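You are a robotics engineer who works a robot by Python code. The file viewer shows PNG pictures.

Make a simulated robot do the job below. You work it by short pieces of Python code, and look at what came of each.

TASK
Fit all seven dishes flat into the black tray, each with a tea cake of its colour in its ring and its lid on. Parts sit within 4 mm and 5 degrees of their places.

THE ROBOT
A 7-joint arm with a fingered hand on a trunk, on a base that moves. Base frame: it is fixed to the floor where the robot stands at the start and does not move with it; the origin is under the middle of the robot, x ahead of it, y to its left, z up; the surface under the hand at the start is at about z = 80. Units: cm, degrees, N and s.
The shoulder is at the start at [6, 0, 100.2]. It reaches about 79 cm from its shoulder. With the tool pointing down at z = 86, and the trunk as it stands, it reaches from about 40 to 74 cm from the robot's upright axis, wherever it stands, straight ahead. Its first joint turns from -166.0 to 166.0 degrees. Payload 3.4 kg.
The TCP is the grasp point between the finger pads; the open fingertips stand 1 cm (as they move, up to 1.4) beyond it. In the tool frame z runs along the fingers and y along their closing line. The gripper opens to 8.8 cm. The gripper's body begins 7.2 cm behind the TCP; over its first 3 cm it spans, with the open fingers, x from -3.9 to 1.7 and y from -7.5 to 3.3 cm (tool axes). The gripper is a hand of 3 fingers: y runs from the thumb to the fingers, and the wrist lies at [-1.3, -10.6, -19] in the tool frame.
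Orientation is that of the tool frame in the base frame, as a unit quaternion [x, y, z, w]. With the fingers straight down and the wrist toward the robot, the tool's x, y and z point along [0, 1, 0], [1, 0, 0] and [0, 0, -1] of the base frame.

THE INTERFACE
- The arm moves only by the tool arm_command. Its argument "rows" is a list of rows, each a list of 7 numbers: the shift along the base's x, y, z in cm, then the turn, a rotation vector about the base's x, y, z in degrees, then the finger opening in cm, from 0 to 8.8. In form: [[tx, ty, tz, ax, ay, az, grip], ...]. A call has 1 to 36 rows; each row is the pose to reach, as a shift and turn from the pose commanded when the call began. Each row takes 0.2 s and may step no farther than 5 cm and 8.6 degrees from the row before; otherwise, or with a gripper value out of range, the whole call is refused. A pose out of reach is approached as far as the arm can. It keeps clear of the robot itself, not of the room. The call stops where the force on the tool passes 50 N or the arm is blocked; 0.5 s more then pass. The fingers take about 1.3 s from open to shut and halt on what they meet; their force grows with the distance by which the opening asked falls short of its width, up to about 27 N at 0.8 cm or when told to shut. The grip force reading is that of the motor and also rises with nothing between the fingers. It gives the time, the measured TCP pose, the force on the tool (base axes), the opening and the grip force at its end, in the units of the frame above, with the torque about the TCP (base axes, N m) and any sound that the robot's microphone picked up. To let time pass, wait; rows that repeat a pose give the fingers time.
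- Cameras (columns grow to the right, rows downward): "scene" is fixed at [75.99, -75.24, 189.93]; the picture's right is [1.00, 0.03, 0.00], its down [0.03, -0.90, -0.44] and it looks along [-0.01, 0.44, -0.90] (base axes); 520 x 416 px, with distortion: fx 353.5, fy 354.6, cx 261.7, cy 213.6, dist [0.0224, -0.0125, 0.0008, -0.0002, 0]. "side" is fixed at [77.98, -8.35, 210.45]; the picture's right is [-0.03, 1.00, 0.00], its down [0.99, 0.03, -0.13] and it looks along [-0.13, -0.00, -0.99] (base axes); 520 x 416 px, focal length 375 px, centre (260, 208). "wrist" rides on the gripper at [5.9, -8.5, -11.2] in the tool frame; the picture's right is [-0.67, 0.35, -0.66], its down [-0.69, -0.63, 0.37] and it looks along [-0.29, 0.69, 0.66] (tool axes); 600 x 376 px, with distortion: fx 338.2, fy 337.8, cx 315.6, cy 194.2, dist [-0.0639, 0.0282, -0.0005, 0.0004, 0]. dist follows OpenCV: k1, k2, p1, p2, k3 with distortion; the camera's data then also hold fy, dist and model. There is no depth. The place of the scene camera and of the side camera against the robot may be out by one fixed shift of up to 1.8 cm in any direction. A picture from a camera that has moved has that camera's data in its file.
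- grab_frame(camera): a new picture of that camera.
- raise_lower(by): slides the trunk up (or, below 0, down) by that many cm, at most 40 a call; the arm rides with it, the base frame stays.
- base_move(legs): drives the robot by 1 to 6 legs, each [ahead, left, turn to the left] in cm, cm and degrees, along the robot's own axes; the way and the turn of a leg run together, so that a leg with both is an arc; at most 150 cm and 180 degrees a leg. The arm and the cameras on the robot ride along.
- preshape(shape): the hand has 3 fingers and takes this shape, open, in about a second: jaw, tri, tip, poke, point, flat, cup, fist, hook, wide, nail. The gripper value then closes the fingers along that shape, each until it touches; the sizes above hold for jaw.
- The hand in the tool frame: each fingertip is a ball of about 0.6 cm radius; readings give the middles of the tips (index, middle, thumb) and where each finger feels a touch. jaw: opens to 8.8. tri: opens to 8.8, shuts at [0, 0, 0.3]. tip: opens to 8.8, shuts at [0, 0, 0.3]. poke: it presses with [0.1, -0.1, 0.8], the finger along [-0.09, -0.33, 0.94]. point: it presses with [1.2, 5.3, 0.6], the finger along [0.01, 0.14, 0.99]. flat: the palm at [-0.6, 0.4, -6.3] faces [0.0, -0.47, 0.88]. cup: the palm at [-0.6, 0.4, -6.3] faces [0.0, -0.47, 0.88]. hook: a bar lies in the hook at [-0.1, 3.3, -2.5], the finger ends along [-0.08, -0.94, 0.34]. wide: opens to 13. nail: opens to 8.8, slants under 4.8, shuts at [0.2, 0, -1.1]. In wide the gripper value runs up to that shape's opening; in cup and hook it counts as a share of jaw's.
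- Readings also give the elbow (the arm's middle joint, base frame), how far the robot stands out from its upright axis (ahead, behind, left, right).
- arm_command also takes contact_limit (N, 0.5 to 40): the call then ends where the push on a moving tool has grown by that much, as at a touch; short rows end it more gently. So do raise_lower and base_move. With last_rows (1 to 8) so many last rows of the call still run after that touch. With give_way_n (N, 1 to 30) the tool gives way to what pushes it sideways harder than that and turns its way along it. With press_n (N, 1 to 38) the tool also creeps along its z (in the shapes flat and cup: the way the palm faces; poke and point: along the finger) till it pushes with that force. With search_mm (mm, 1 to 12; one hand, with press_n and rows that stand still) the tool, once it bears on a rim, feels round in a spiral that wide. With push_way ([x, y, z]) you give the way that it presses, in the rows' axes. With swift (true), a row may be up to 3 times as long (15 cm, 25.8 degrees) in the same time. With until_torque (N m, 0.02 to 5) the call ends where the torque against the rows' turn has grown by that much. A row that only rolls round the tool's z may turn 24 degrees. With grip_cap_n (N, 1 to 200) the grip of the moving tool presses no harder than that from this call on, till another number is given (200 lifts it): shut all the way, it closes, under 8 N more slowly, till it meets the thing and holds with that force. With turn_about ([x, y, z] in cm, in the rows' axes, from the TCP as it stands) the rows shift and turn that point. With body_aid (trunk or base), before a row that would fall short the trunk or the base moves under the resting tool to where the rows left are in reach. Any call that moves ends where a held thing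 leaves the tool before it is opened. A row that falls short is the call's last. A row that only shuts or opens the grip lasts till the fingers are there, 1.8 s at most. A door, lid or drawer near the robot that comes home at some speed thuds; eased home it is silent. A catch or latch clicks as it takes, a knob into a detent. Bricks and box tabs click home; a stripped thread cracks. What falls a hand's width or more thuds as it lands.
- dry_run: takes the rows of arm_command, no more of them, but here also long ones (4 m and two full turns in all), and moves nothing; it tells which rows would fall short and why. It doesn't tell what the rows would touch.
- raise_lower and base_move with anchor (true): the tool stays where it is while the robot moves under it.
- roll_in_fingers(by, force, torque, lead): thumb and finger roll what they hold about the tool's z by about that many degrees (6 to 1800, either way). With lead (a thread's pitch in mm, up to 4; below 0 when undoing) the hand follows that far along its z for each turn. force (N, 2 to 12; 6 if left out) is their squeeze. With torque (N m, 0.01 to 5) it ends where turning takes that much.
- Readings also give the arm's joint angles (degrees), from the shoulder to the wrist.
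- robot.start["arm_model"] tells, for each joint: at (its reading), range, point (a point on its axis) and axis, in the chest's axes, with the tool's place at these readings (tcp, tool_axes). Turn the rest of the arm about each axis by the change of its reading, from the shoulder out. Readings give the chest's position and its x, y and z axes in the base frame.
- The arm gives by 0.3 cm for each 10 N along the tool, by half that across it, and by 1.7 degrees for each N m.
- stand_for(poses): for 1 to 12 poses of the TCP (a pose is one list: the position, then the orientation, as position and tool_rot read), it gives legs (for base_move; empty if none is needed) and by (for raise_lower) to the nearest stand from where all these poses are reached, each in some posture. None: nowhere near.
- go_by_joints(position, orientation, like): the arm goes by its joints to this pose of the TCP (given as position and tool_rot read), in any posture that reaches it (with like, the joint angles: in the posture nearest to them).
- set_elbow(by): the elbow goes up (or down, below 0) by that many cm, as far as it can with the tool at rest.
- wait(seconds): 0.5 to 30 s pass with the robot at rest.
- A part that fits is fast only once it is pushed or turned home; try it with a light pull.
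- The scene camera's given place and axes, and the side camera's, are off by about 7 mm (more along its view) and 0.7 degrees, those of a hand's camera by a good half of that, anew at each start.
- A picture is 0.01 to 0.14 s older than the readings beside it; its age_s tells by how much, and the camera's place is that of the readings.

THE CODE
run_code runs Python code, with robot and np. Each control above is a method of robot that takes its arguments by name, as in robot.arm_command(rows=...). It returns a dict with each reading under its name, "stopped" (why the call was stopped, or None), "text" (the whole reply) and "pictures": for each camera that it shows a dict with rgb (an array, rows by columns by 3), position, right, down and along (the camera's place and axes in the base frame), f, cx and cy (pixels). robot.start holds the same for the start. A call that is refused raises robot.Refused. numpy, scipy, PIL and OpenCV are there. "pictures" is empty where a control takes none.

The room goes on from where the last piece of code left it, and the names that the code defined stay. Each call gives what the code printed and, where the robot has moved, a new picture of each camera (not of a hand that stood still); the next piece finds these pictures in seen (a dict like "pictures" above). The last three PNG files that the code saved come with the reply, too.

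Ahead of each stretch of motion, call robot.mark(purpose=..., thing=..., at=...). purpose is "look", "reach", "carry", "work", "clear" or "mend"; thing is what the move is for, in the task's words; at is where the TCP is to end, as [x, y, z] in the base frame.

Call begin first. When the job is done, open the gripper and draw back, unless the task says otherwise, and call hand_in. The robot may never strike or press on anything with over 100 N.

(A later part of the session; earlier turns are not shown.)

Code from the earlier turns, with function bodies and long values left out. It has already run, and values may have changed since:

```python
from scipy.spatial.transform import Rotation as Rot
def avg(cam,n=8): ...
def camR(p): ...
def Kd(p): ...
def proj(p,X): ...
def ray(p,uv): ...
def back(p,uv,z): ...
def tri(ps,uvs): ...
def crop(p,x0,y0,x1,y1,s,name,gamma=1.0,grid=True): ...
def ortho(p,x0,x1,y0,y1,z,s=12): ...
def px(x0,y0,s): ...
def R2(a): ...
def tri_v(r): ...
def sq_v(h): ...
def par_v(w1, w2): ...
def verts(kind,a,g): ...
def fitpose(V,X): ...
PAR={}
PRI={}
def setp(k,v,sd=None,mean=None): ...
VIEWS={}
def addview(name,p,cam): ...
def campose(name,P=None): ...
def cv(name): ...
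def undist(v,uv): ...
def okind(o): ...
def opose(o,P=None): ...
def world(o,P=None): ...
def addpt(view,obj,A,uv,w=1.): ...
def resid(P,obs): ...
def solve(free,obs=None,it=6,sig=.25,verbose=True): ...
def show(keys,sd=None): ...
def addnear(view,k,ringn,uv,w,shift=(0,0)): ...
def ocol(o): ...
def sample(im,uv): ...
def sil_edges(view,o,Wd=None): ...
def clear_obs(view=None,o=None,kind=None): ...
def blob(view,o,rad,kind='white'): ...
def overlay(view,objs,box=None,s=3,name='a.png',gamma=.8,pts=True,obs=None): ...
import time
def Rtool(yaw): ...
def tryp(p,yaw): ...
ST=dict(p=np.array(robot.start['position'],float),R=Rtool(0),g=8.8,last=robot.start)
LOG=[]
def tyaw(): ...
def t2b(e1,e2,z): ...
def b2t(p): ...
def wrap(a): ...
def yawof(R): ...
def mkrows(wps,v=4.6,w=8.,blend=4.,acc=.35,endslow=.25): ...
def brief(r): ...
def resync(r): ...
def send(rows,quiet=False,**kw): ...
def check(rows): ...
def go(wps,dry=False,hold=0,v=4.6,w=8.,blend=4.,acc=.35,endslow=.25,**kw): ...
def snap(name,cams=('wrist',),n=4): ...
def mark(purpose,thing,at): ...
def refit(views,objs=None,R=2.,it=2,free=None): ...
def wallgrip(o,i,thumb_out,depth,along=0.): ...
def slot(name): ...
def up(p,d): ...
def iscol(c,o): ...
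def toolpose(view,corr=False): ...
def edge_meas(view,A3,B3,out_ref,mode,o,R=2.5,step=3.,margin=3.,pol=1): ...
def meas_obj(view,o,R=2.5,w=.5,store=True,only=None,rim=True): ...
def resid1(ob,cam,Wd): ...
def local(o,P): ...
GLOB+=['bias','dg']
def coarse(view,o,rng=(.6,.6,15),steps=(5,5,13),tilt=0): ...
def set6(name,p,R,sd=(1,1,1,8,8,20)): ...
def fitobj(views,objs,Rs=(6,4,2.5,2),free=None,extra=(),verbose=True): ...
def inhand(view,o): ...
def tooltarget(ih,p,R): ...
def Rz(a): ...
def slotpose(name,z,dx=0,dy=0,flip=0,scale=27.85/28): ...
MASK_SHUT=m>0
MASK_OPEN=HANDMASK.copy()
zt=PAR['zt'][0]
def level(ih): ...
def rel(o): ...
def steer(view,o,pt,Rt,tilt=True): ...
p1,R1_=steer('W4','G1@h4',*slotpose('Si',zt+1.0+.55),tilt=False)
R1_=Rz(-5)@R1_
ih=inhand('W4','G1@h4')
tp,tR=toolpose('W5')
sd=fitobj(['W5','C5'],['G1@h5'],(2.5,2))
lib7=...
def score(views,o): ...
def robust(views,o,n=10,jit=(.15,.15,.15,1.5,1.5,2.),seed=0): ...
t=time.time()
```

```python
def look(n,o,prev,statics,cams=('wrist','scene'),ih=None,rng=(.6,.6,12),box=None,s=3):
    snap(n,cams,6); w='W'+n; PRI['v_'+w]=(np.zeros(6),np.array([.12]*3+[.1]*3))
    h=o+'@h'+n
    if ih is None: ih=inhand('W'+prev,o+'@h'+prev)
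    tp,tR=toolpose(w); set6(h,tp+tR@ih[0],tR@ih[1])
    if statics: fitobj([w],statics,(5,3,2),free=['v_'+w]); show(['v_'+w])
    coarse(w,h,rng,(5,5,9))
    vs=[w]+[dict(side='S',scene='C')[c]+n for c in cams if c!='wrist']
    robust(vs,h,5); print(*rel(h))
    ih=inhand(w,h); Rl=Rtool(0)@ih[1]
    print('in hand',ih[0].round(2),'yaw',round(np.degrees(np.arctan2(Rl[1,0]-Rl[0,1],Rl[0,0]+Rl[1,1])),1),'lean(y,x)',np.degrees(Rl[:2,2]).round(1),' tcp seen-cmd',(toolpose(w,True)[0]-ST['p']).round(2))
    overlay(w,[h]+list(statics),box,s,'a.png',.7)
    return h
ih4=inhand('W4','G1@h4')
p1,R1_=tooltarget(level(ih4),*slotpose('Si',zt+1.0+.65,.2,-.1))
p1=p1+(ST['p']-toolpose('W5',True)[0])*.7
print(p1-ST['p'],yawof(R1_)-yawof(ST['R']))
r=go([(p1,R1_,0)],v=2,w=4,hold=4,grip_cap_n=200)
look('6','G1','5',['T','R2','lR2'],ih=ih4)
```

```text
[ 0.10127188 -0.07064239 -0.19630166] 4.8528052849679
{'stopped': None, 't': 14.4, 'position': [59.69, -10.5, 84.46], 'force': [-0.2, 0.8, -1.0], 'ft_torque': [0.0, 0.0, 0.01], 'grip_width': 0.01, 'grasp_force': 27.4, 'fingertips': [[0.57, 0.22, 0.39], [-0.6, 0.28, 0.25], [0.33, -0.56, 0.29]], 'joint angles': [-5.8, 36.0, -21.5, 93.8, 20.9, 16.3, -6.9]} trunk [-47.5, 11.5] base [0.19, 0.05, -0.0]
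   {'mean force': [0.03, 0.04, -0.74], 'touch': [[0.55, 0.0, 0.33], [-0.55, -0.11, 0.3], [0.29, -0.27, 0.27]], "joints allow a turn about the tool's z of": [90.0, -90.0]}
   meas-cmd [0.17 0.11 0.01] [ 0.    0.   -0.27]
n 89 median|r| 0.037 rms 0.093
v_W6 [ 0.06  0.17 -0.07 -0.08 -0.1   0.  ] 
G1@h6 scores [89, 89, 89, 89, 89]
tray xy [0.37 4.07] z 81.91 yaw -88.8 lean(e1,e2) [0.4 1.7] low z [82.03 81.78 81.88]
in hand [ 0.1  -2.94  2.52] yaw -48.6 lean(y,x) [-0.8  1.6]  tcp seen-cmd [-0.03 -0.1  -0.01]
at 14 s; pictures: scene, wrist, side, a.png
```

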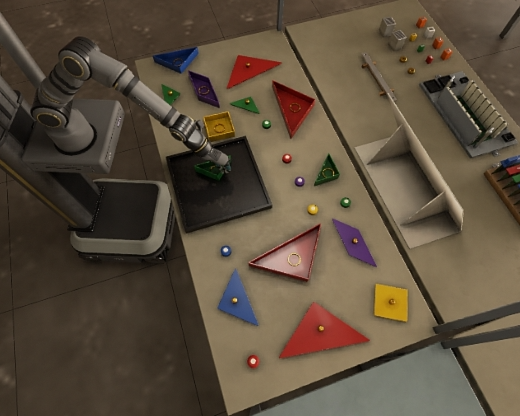

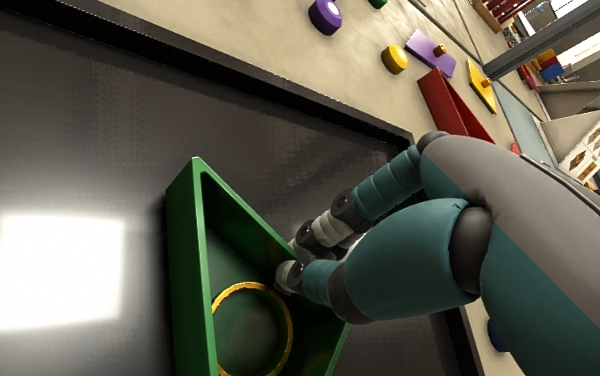

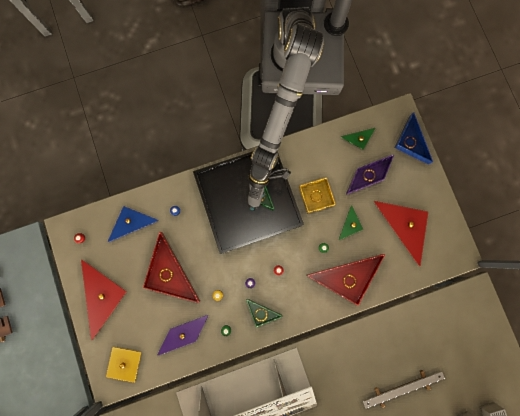

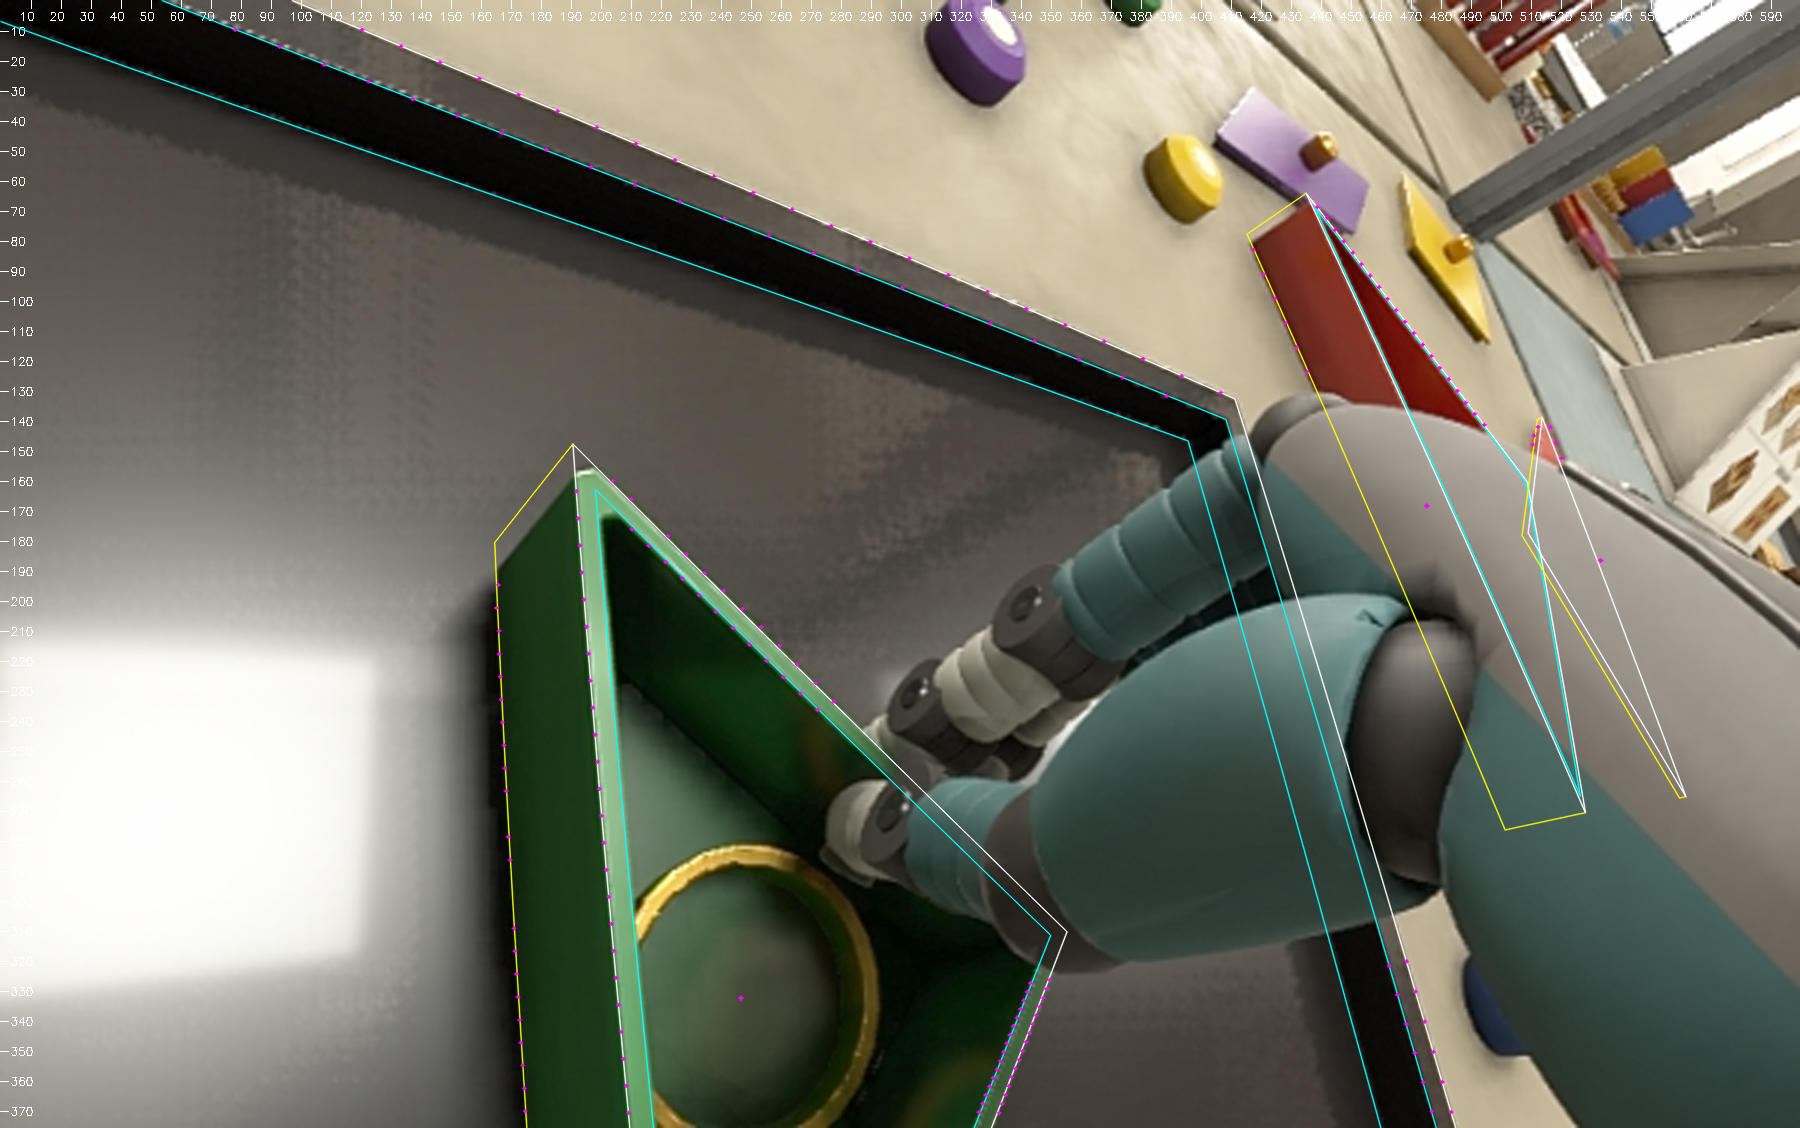

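```python
p1,R1_=steer('W6','G1@h6',*slotpose('Si',zt+1.0,.15,-.08),tilt=False)
print(p1-ST['p'])
r=go([(up(p1,.3),R1_,0,.1),(up(p1,-.35),R1_,0)],v=.25,w=2,contact_limit=3)
print(r['text'])
look('7','G1','6',['T','R2'],rng=(.3,.3,5))
```

```text
[-0.20279192 -0.20806454 -0.55645005]
{'stopped': "stopped in row 6: the force on the tool changed by as much as was asked; the commanded pose now lies on the row's line, as far along as the tool got", 't': 16.1, 'position': [59.54, -10.78, 84.04], 'force': [-0.2, 0.0, -0.4], 'ft_torque': [-0.01, 0.01, 0.0], 'grip_width': 0.01, 'grasp_force': 26.9, 'fingertips': [[0.57, 0.22, 0.39], [-0.65, 0.28, 0.29], [0.3, -0.59, 0.14]], 'joint angles': [-6.2, 36.2, -22.0, 94.6, 20.9, 15.4, -6.2]} trunk [-47.5, 11.5] base [0.19, 0.05, -0.0]
   {'touch': [[0.54, 0.09, 0.34], [-0.67, -0.04, 0.29], [0.23, -0.3, 0.23]], "joints allow a turn about the tool's z of": [90.0, -100.0], 'stopped in row 6': "the force on the tool changed by as much as was asked; the commanded pose now lies on the row's line, as far along as the tool got"}
   meas-cmd [0. 0. 0.] [0. 0. 0.]
t: 16.1
position: [59.54, -10.78, 84.04]
tool_rot: [0.819, 0.574, 0.001, 0.001]
force: [-0.2, 0.0, -0.4]
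ft_torque: [-0.01, 0.01, 0.0]
grip_width: 0.01
grasp_force: 26.9
shape: jaw
fingertips: [[0.57, 0.22, 0.39], [-0.65, 0.28, 0.29], [0.3, -0.59, 0.14]]
touch: [[0.54, 0.09, 0.34], [-0.67, -0.04, 0.29], [0.23, -0.3, 0.23]]
joint angles: [-6.2, 36.2, -22.0, 94.6, 20.9, 15.4, -6.2]
elbow: [23.89, 0.76, 119.49]
joints allow a turn about the tool's z of: [90.0, -100.0]
trunk travel left (down, up): [-47.5, 11.5]
robot x, y, heading: [0.19, 0.05, -0.0]
stands out: [63.0, 24.5, 23.9, 23.6]
chest position: [0.0, 0.03, 100.16]
chest axes: [[1.0, 0.0, 0.0], [0.0, 1.0, -0.0005], [0.0, 0.0005, 1.0]]
stopped in row 6: the force on the tool changed by as much as was asked; the commanded pose now lies on the row's line, as far along as the tool got
n 88 median|r| 0.038 rms 0.058
v_W7 [ 0.07  0.1  -0.09 -0.04 -0.15 -0.07] 
G1@h7 scores [89, 89, 89, 89, 89]
tray xy [0.14 4.07] z 81.54 yaw -90.3 lean(e1,e2) [ 0.7 -0.2] low z [81.53 81.46 81.63]
in hand [ 0.15 -2.93  2.48] yaw -49.3 lean(y,x) [0.7 0.3]  tcp seen-cmd [-0.31 -0.1  -0.02]
at 16 s; pictures: scene, wrist, side, a.png
```

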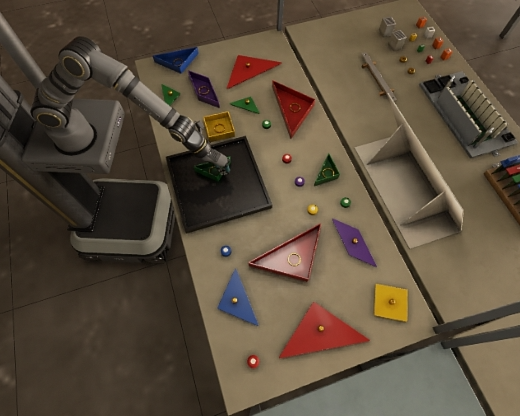

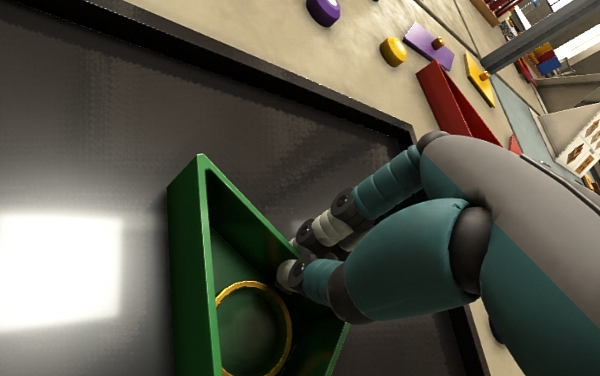

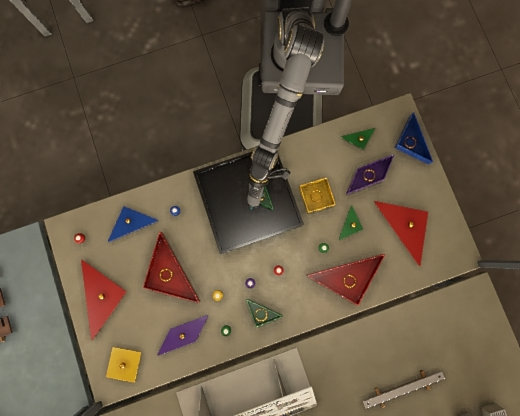

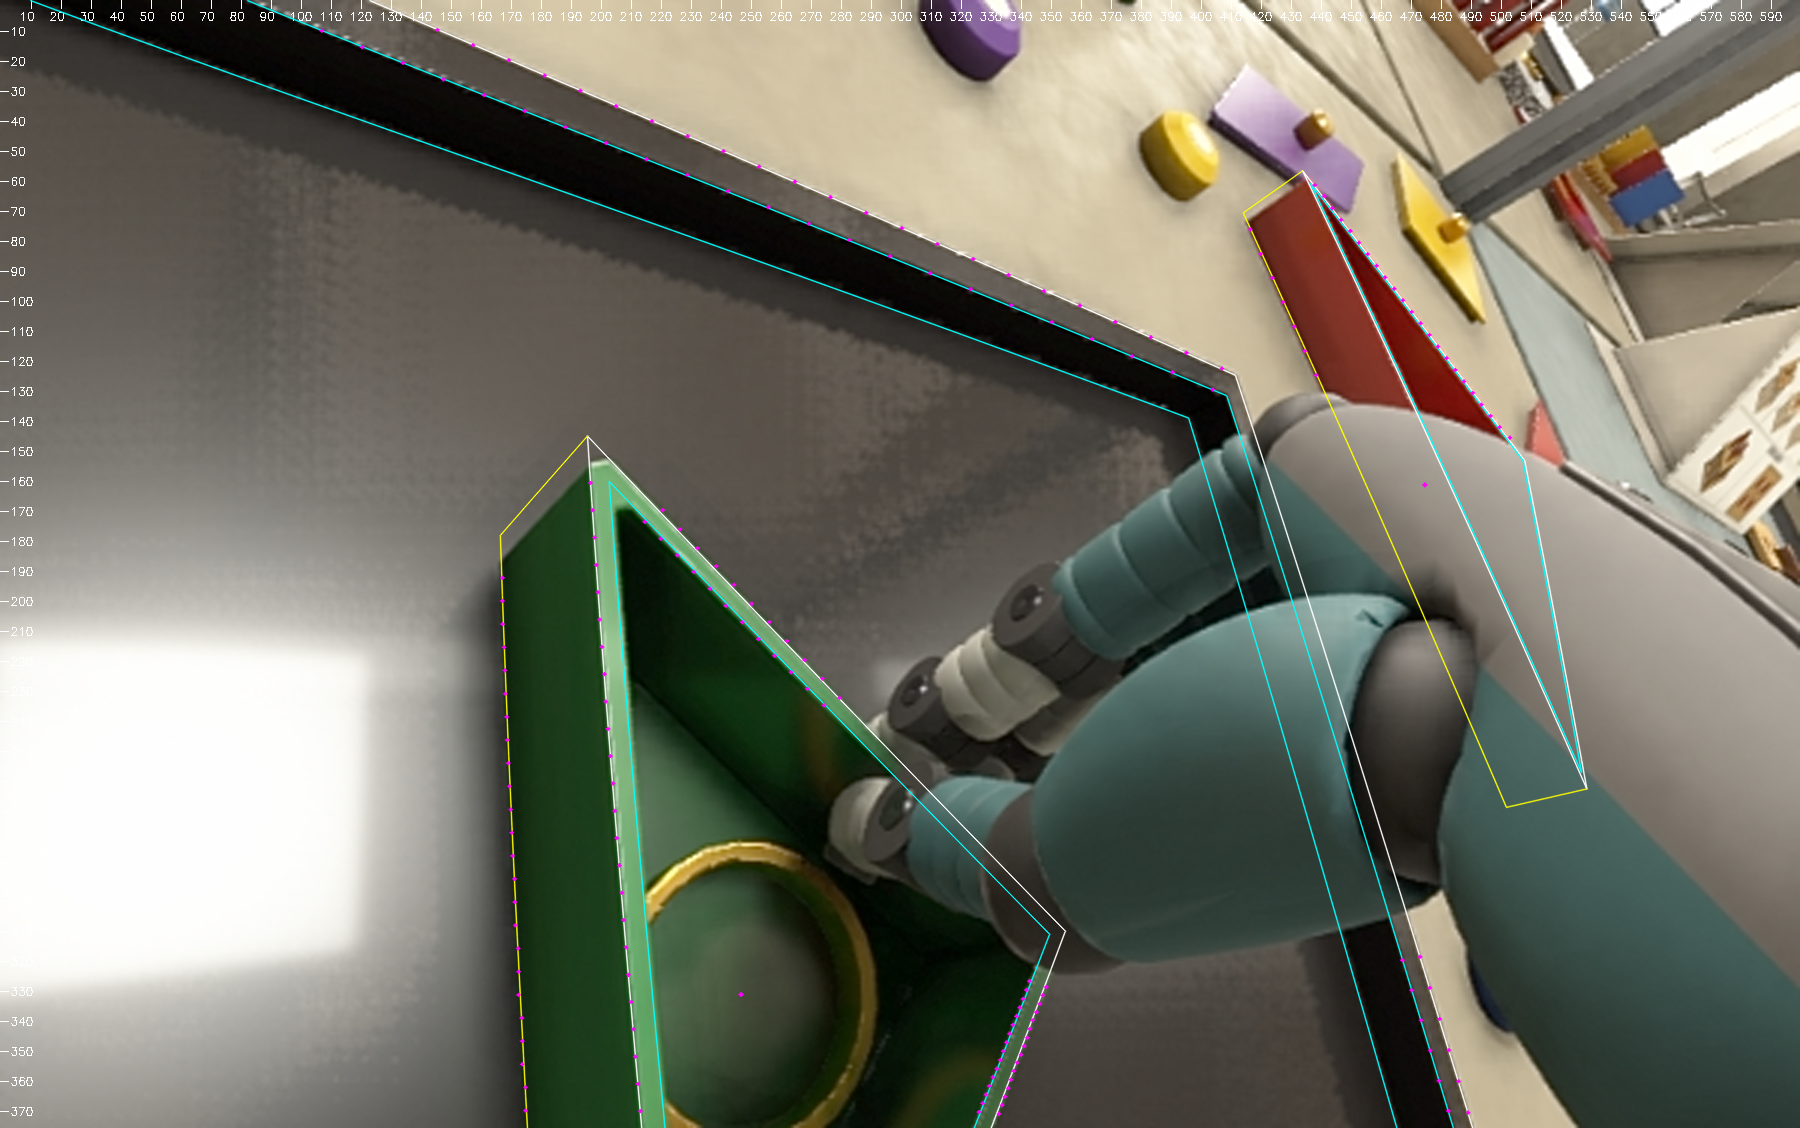

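```python
import re
def send(rows,quiet=False,**kw):
    r=robot.arm_command(rows=rows,**kw); e=np.array(rows[-1],float); g=e[6]
    if r['stopped'] and re.search(r'row (\d+)',r['stopped']) and "row's line" in r['stopped'] and 'last_rows' not in kw:
        k=int(re.search(r'row (\d+)',r['stopped']).group(1)); b=np.array(rows[k-1],float); a=np.array(rows[k-2],float) if k>1 else np.r_[np.zeros(6),ST['g']]
        d=b[:3]-a[:3]; t=np.clip((np.array(r['position'])-ST['p']-a[:3])@d/max(d@d,1e-9),0,1); e=a+(b-a)*t; g=b[6]
        ST['p']=ST['p']+e[:3]; ST['R']=Rot.from_rotvec(np.radians(e[3:6])).as_matrix()@ST['R']
    elif r['stopped'] or 'press_n' in kw or 'give_way_n' in kw: resync(r)
    else:
        ST['p']=ST['p']+e[:3]; ST['R']=Rot.from_rotvec(np.radians(e[3:6])).as_matrix()@ST['R']
    ST['g']=g; ST['last']=r; LOG.append({k:v for k,v in r.items() if k!='pictures'})
    if not quiet: brief(r)
    return r
def brief(r):
    Rm=Rot.from_quat(r['tool_rot']).as_matrix()
    print('t',r['t'],'pos',r['position'],'F',r.get('mean force',r['force']),'T',r['ft_torque'],'w',r['grip_width'],'gf',r['grasp_force'],'tips',r['fingertips'],'q',r['joint angles'],'trunk',r['trunk travel left (down, up)'][1],'err',np.round(np.array(r['position'])-ST['p'],2),np.round(np.degrees(Rot.from_matrix(Rm@ST['R'].T).as_rotvec()),1))
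    known={'stopped','t','position','force','mean force','ft_torque','grip_width','grasp_force','fingertips','joint angles','text','pictures','tool_rot','shape','elbow','trunk travel left (down, up)','robot x, y, heading','stands out','chest position','chest axes',"joints allow a turn about the tool's z of"}
    ex={k:v for k,v in r.items() if k not in known and not k.startswith('stopped in')}
    if ex or r['stopped']: print('   ',r['stopped'],ex)
ST['p']=np.r_[p1[:2],84.04]; ST['R']=R1_
for i in range(4):
    p,R=wallgrip('P',i,True,.85); print(i,b2t(p).round(1),round(wrap(yawof(R)-tyaw()),1))
pg,Rg=wallgrip('P',0,True,.85)
mark('clear','small green dish',up(ST['p'],5))
r=send([[0,0,0,0,0,0,2.4]])
p0=ST['p'].copy()
mark('reach','purple dish',pg)
r=go([(up(p0,6),ST['R'],2.4),(np.r_[pg[:2],p0[2]+6],Rg,2.6),(up(pg,3.5),Rg,2.6)],blend=3,hold=1)
snap('8',('wrist','side','scene'),6)
p,R=opose('G1@h7'); setp('G1@t',[p[0],p[1],PAR['G1@h7'][5]])
HANDMASK=MASK_OPEN; PRI['v_W8']=(np.zeros(6),np.array([.12]*3+[.1]*3))
fitobj(['S8','C8'],['G1@t'],(2.5,2,2)); print(*rel('G1@t'))
fitobj(['W8'],['P','lR1','B','lG2','R1'],(6,4,2.5,2),free=['v_W8']); show(['v_W8'])
overlay('W8',['P','lR1','B','lG2','R1','lG1'],None,3,'a.png',.7)
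overlay('S8',['G1@t','T'],(185,135,310,260),9,'b.png',.7)
```

```text
0 [ 2.8 42.6] 2.3
1 [ 2.8 39.2] 47.3
2 [ 9.3 42.8] -177.7
3 [ 9.2 46.2] -132.7
t 17.6 pos [59.53, -10.82, 84.02] F [0.32, -0.07, 0.24] T [0.03, 0.0, 0.02] w 2.54 gf 0.1 tips [[0.47, 1.79, 0.31], [-0.96, 1.88, 0.47], [0.05, -1.87, 0.23]] q [-6.1, 36.2, -22.0, 94.6, 21.0, 15.4, -6.2] trunk 11.5 err [ 0.21 -0.   -0.02] [-0.  -0.2  0.1]
t 21.4 pos [45.07, 27.14, 86.19] F [-0.2, 0.4, -0.2] T [0.03, 0.01, -0.02] w 2.73 gf 0.0 tips [[0.47, 1.79, 0.31], [-0.96, 1.91, 0.29], [0.04, -1.97, 0.2]] q [-56.0, 20.2, -22.2, 113.6, -5.9, 11.5, 19.4] trunk 11.5 err [-0.02  0.04 -0.15] [-0.2 -0.3 -0.2]
n 46 median|r| 0.171 rms 0.27
n 46 median|r| 0.171 rms 0.27
tray xy [0.23 4.24] z 81.36 yaw -93.3 lean(e1,e2) [0. 0.] low z [81.36 81.36 81.36]
n 130 median|r| 0.081 rms 0.1
v_W8 [-0.06  0.02 -0.1  -0.18 -0.15  0.07]
at 21 s; pictures: scene, wrist, side, a.png, b.png
```

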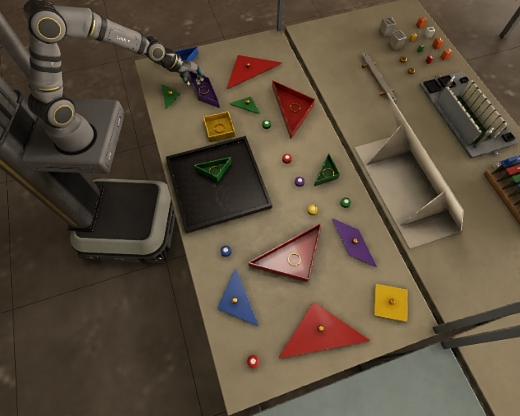

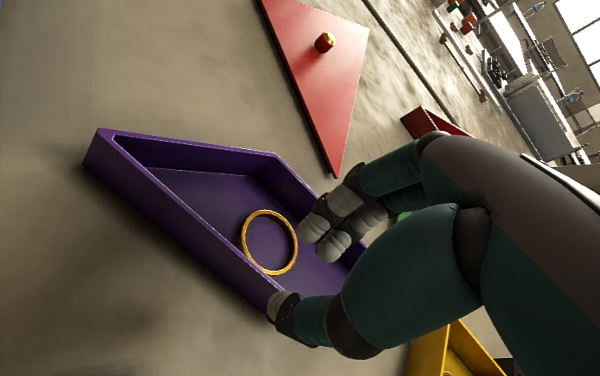

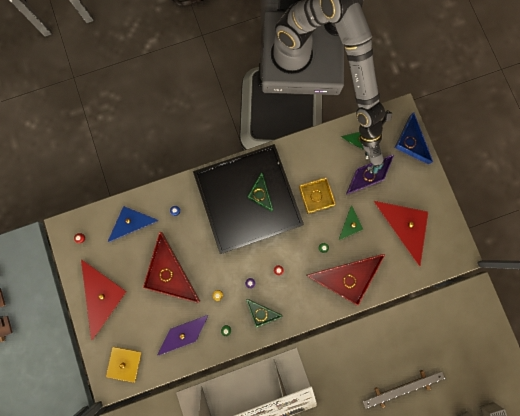

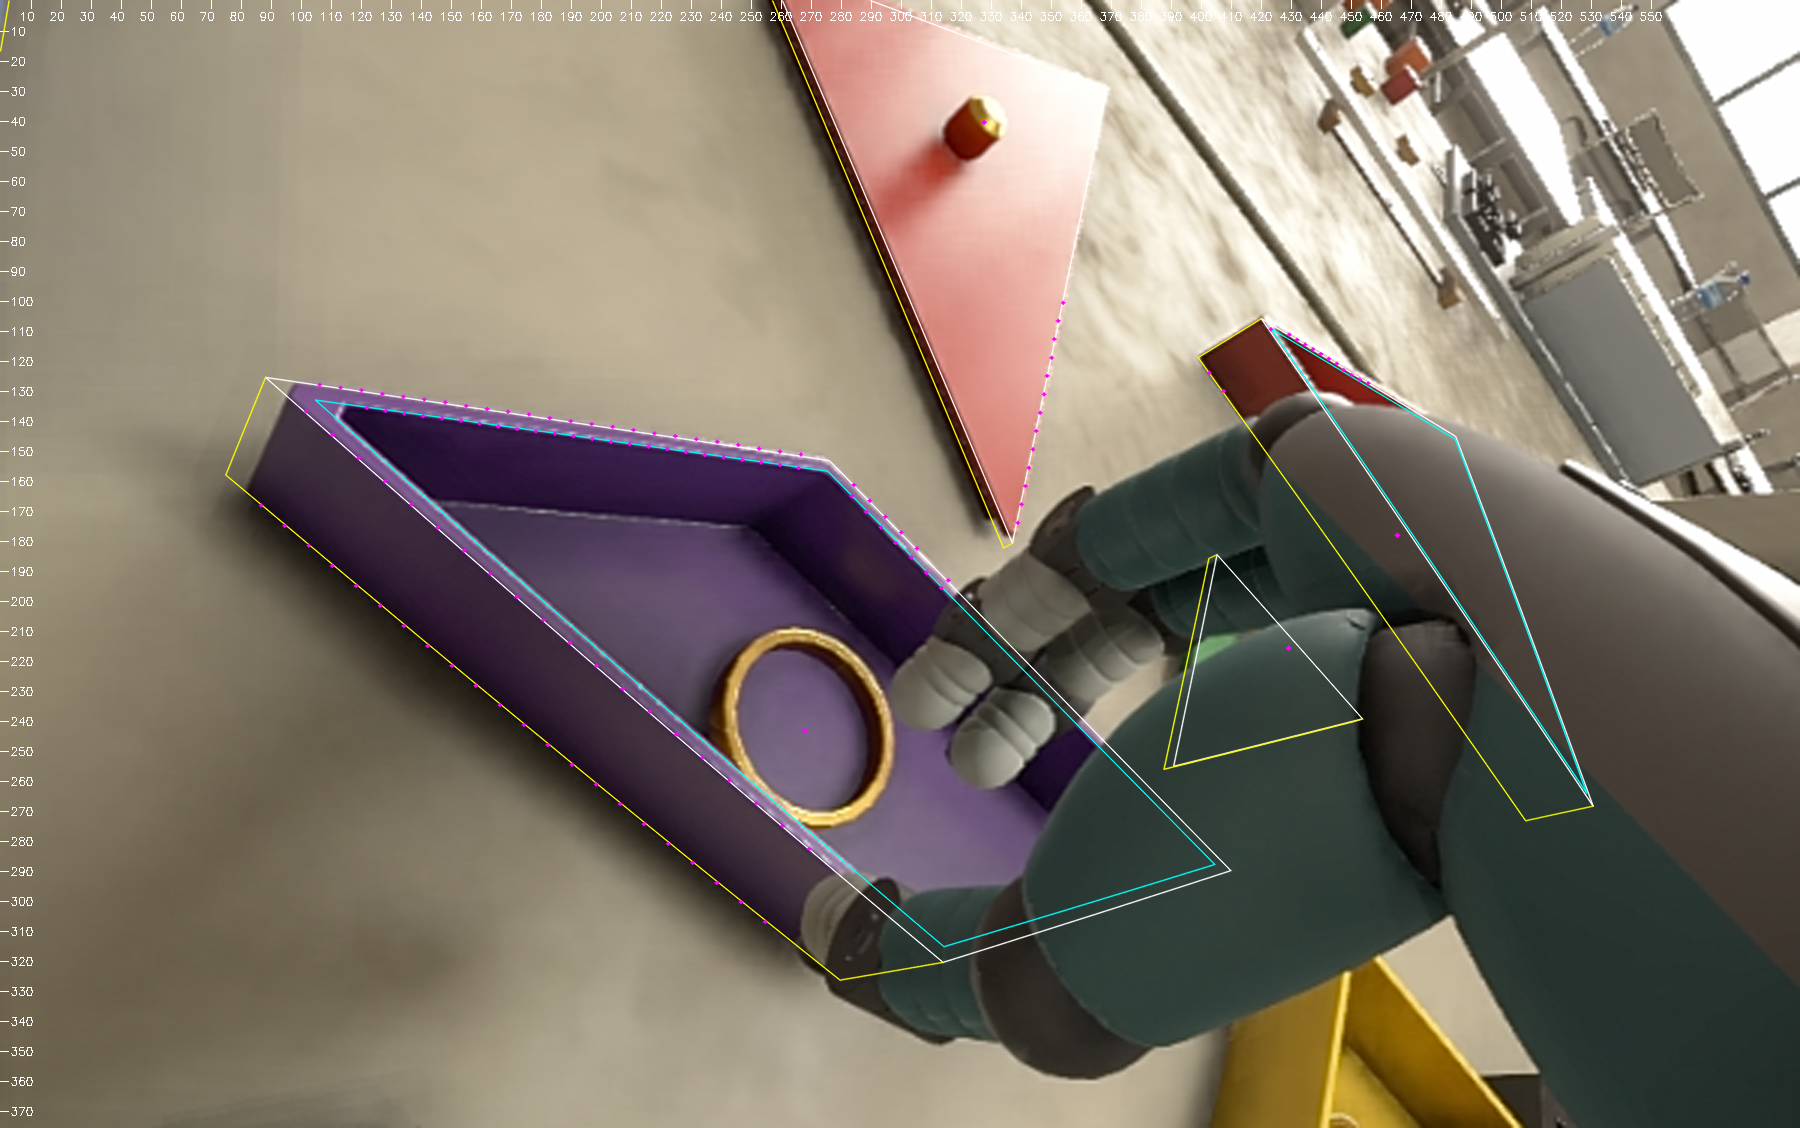

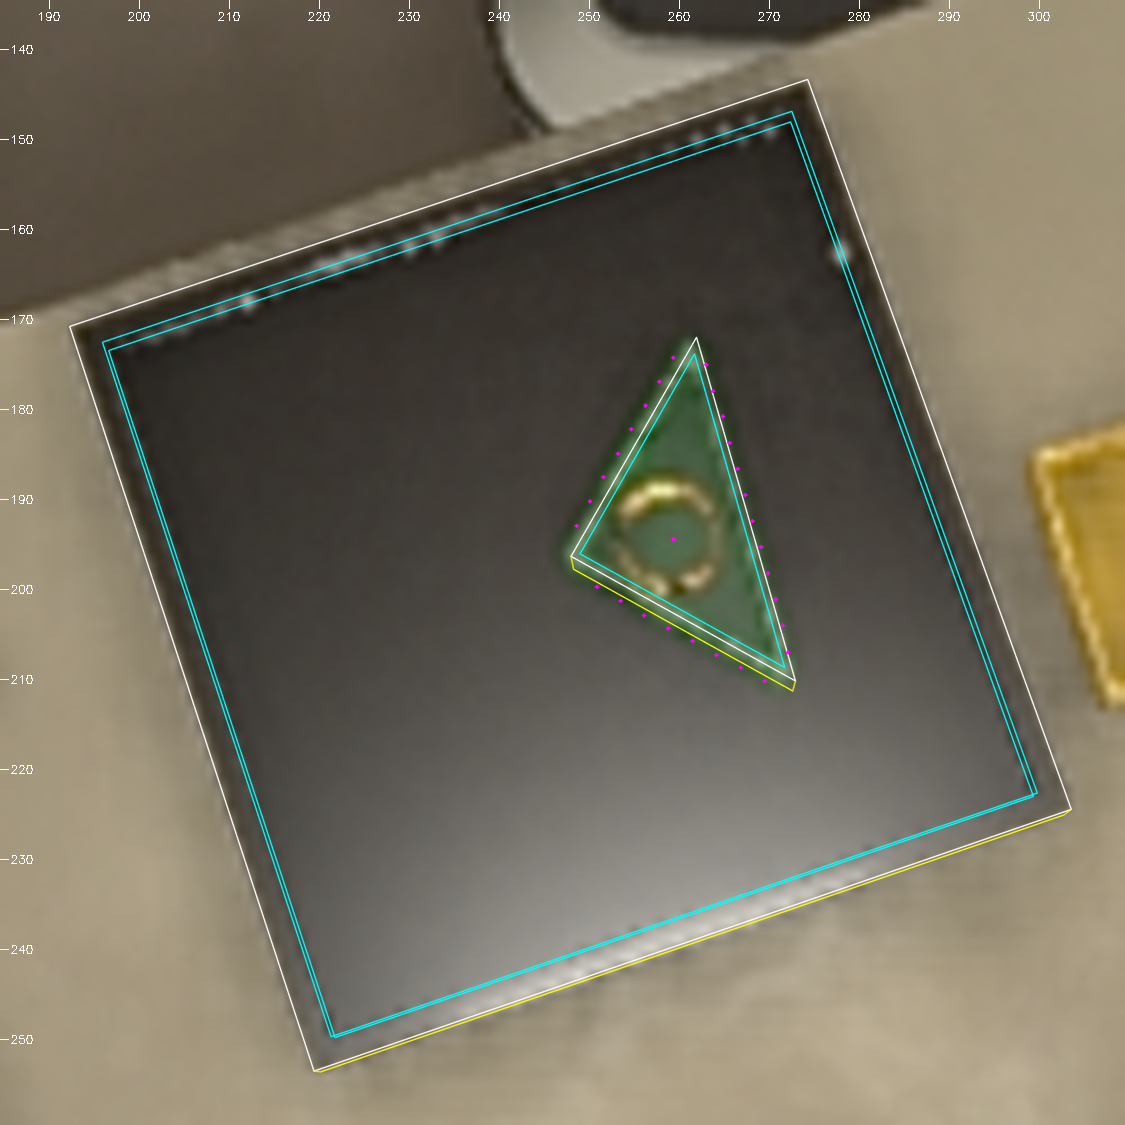

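```python
t=time.time()
clear_obs('S8');clear_obs('C8')
for k in ['C4','C5','C6','C7','S4']: clear_obs(k)
sd=solve([k for k in PAR if k!='G1@t'],it=5); print(time.time()-t)
show(['cam_wrist']+[k for k in PAR if k.startswith('v_')]+GLOB+['P','T'],sd)
print(*rel('G1@h7'))
zt=PAR['zt'][0]
pg,Rg=wallgrip('P',0,True,.85); print(pg,ST['p'],toolpose('W8',True)[0])
r=go([(pg,Rg,2.6)],v=3)
r=send([[0,0,0,0,0,0,0]])
HANDMASK=MASK_SHUT
snap('9',('wrist',),6); PRI['v_W9']=(np.zeros(6),np.array([.12]*3+[.1]*3))
fitobj(['W9'],['lR1','R1'],(5,3,2),free=['v_W9'])
set6('P@h9',*opose('P')); coarse('W9','P@h9'); robust(['W9'],'P@h9',5); print(*rel('P@h9'),*rel('P'))
overlay('W9',['P@h9','lR1'],None,3,'a.png',.7)
```

```text
n 3528 median|r| 0.055 rms 0.121
2.5868499279022217
cam_wrist [ 0.06 -0.39  0.41  0.19 -0.15 -0.2 ] +-[0.08 0.07 0.13 0.12 0.08 0.11]
v_W0 [ 0.12 -0.01  0.15  0.04  0.16  0.1 ] +-[0.09 0.06 0.08 0.06 0.07 0.05]
v_W1 [-0.12  0.    0.09  0.11 -0.01 -0.03] +-[0.07 0.07 0.07 0.06 0.06 0.05]
v_W2 [-0.06 -0.03  0.02  0.02  0.01 -0.11] +-[0.05 0.05 0.06 0.06 0.05 0.05]
v_W3 [-0.   -0.09 -0.1   0.02 -0.08 -0.01] +-[0.06 0.06 0.07 0.08 0.06 0.07]
v_W4 [ 0.1   0.03 -0.08 -0.05 -0.03  0.05] +-[0.06 0.06 0.1  0.06 0.06 0.06]
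v_W5 [ 0.03  0.07 -0.04 -0.03  0.02  0.  ] +-[0.06 0.06 0.11 0.07 0.06 0.06]
v_W6 [0.01 0.05 0.01 0.01 0.01 0.01] +-[0.06 0.06 0.11 0.07 0.06 0.07]
v_W7 [ 0.03 -0.01 -0.01  0.03 -0.01 -0.05] +-[0.07 0.06 0.11 0.08 0.07 0.07]
v_W8 [-0.11 -0.04 -0.   -0.12 -0.08  0.02] +-[0.07 0.07 0.07 0.08 0.08 0.08]
shift [-0.09 -0.11 -0.66] +-[0.48 0.51 0.67]
zt [80.28] +-[0.12]
a [27.74] +-[0.14]
g [0.04] +-[0.02]
H [3.05] +-[0.02]
tw [0.28] +-[0.01]
hring [0.5] +-[0.3]
gl [0.16] +-[0.02]
hl [0.78] +-[0.03]
tl [0.41] +-[0.03]
hknob [2.] +-[1.]
To [15.] +-[0.04]
Ti [14.02] +-[0.04]
Th [2.44] +-[0.03]
Tf [1.] +-[0.1]
hc [1.74] +-[0.04]
bias [0.12 0.08 0.08] +-[0.03 0.04 0.08]
dg [ 0.   -0.    0.   -0.   -0.01] +-[0. 0. 0. 0. 0.]
P [ 48.19  28.44 113.51] +-[0.13 0.09 0.18]
T [ 58.   -13.66 -68.77] +-[0.09 0.09 0.17]
tray xy [0.12 4.12] z 81.52 yaw -90.1 lean(e1,e2) [ 0.1 -0.1] low z [81.51 81.51 81.54]
[45.16278813 27.12399995 82.78600386] [45.08920808 27.09593546 86.339     ] [45.0226933  27.09715886 86.21412747]
t 22.7 pos [45.18, 26.84, 82.65] F [1.1, -0.5, -0.4] T [-0.01, 0.0, -0.03] w 2.73 gf 0.0 tips [[0.47, 1.79, 0.31], [-0.96, 1.91, 0.29], [0.04, -1.97, 0.2]] q [-54.1, 25.3, -20.5, 114.4, -4.8, 5.7, 19.5] trunk 11.5 err [ 0.02 -0.28 -0.14] [-0.2 -0.3 -0.3]
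t 24.5 pos [45.18, 26.85, 82.68] F [0.24, 0.17, 0.05] T [-0.01, -0.04, 0.03] w 0.09 gf 27.0 tips [[0.53, 0.46, 0.31], [-0.81, 0.31, 0.31], [0.07, -0.87, 0.21]] q [-54.1, 25.3, -20.5, 114.4, -4.8, 5.7, 19.5] trunk 11.5 err [ 0.02 -0.27 -0.11] [-0.2 -0.3 -0.3]
    None {'touch': [[0.48, -0.12, 0.25], [-0.94, -0.13, 0.33], [0.03, -0.42, 0.18]]}
n 49 median|r| 0.053 rms 0.137
P@h9 scores [85, 85, 85, 85, 85]
tray xy [ 5.82 42.72] z 80.32 yaw 92.1 lean(e1,e2) [ 0.3 -1.7] low z [80.64 80.23 80.   80.41] tray xy [ 6.1  42.79] z 80.28 yaw 92.3 lean(e1,e2) [0. 0.] low z [80.28 80.28 80.28 80.28]
at 24 s; pictures: scene, wrist, side, a.png
```

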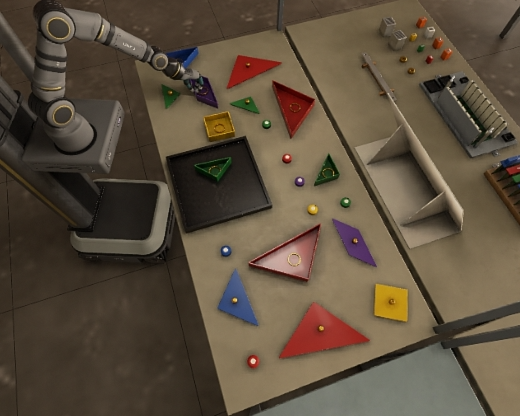

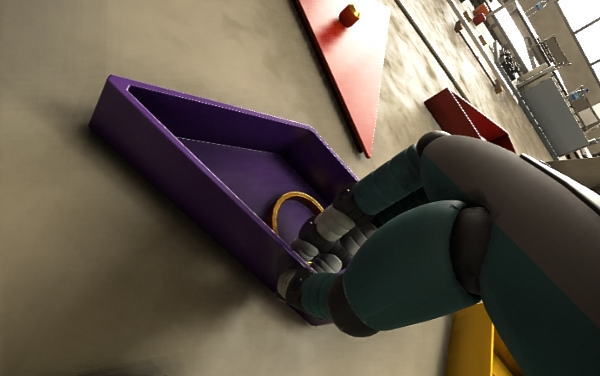

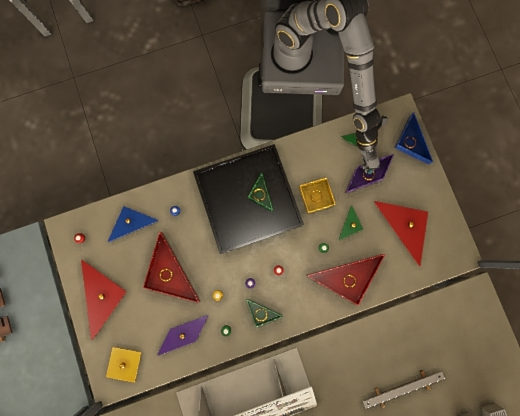

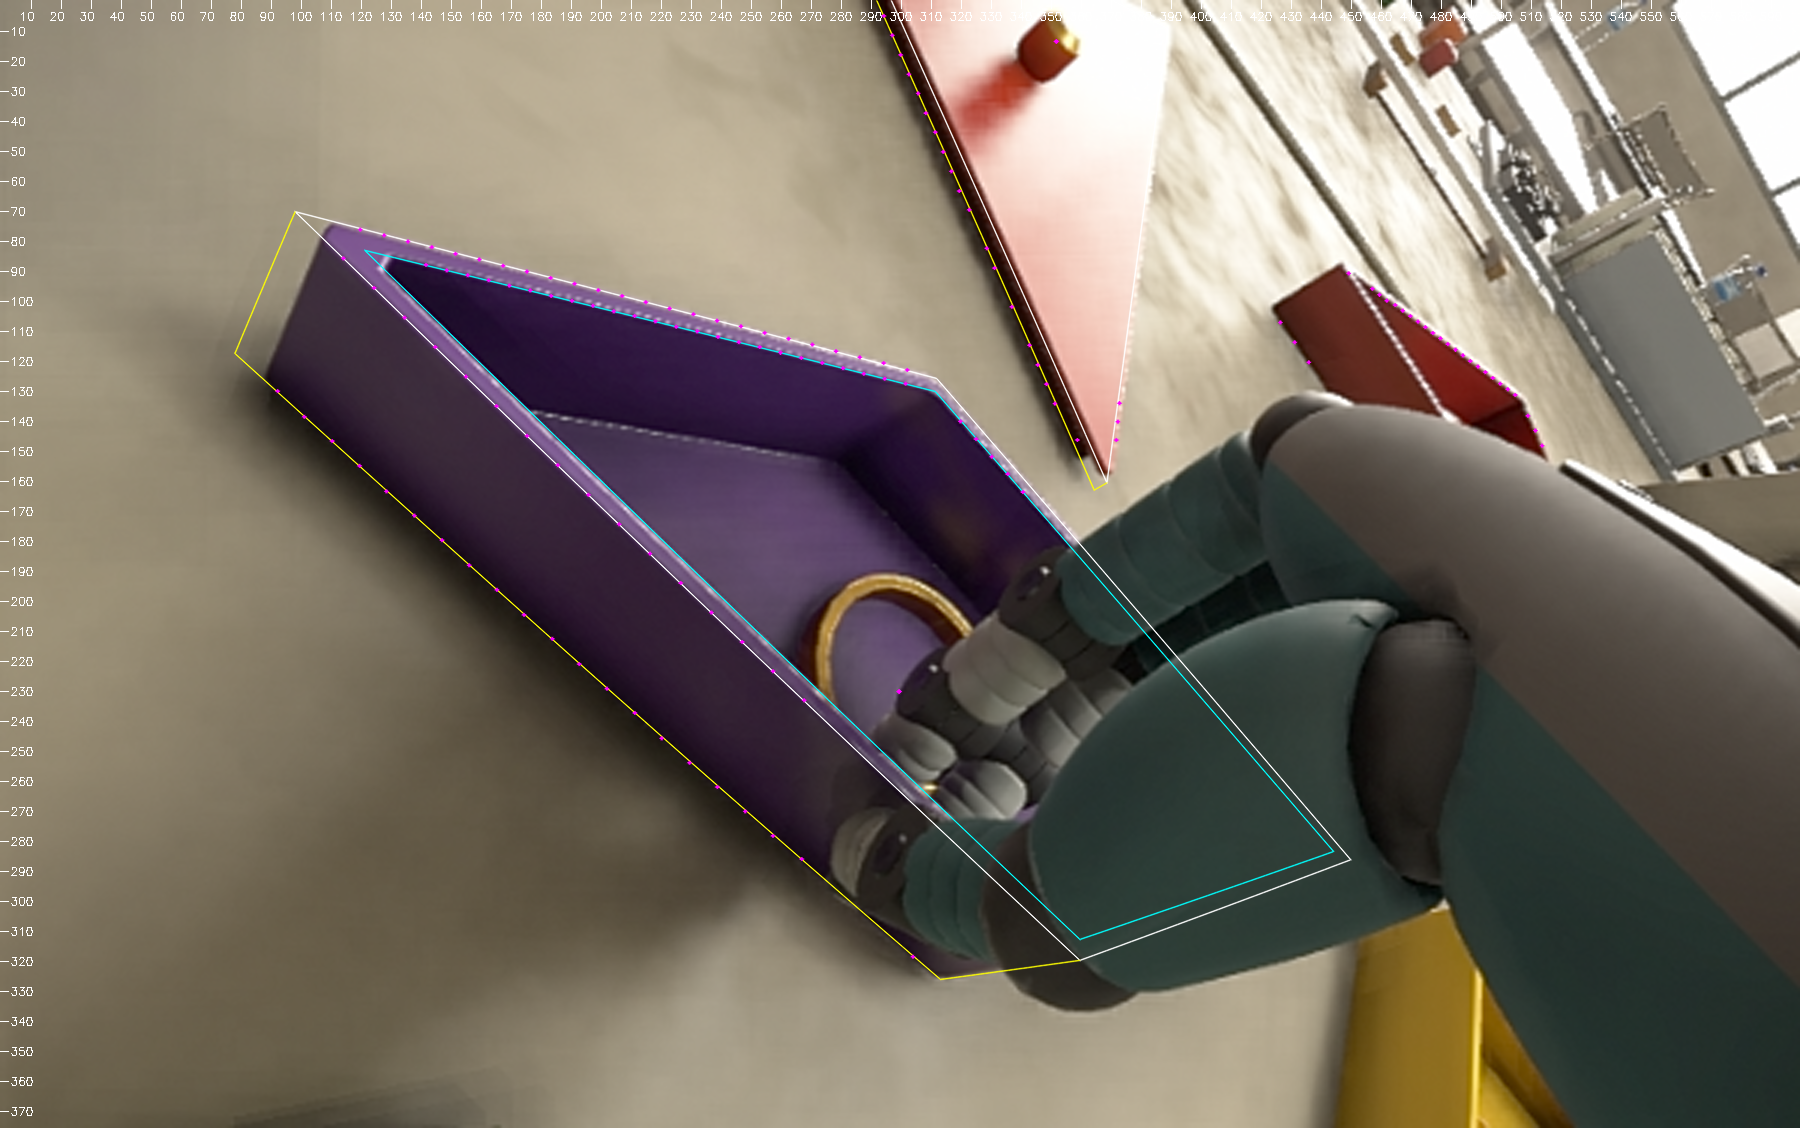

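```python
PAR['Tf'][0]=1.15; PRI['Tf']=(np.array([1.15]),np.array([.1]))
ih9=inhand('W9','P@h9')
for flip in (0,180):
    pt,Rt=tooltarget(level(ih9),*slotpose('P',zt+2.44+.9,0,1.3,flip)); print(flip,b2t(pt),wrap(yawof(Rt)-tyaw()))
pt,Rt=tooltarget(level(ih9),*slotpose('P',zt+2.44+1.0,0,1.3,0)); Rt=Rz(2)@Rt
mark('carry','purple dish',up(pt,-2.2))
p0=ST['p'].copy()
r=go([(up(p0,6.5),ST['R'],0),(np.r_[pt[:2],p0[2]+6.5],Rt,0),(pt,Rt,0)],v=3.5,w=7,blend=2.5,hold=2)
look('10','P','9',['T','G1@t','cB'][:1],cams=('wrist','scene','side'),rng=(.6,.6,9))
overlay('W10',['P@h10','G1@t','T'],None,3,'a.png',.7)
overlay('C10',['P@h10','G1@t','T'],(160,110,280,200),10,'b.png',.7)
```

```text
0 [ 3.32111002 14.67213496] -89.97623283810954
180 [3.64138998 8.81536504] 90.02376716189048
t 28.6 pos [56.09, 1.15, 86.16] F [0.05, 0.06, -1.7] T [0.04, 0.0, -0.01] w 0.0 gf 27.3 tips [[0.53, 0.46, 0.31], [-0.97, 0.16, 0.26], [0.08, -0.53, 0.22]] q [-50.6, 49.4, -54.7, 87.7, 2.9, 49.2, 76.4] trunk 11.5 err [ 0.31 -0.07  0.05] [-0.2 -0.  -0.2]
    None {'touch': [[0.62, 0.1, 0.21], [-0.89, -0.12, 0.32], [0.07, -0.21, 0.2]]}
n 95 median|r| 0.043 rms 0.102
v_W10 [ 0.17  0.18  0.13  0.09 -0.02  0.03] 
P@h10 scores [101, 100, 99, 98, 49]
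tray xy [ 3.23 11.87] z 83.07 yaw -5.1 lean(e1,e2) [ -0.2 -12.4] low z [83.66 83.87 82.49 82.28]
in hand [-0.09  2.5   2.95] yaw 83.1 lean(y,x) [12.3 -0.6]  tcp seen-cmd [ 0.04 -0.31 -0.08]
at 29 s; pictures: scene, wrist, side, a.png, b.png
```

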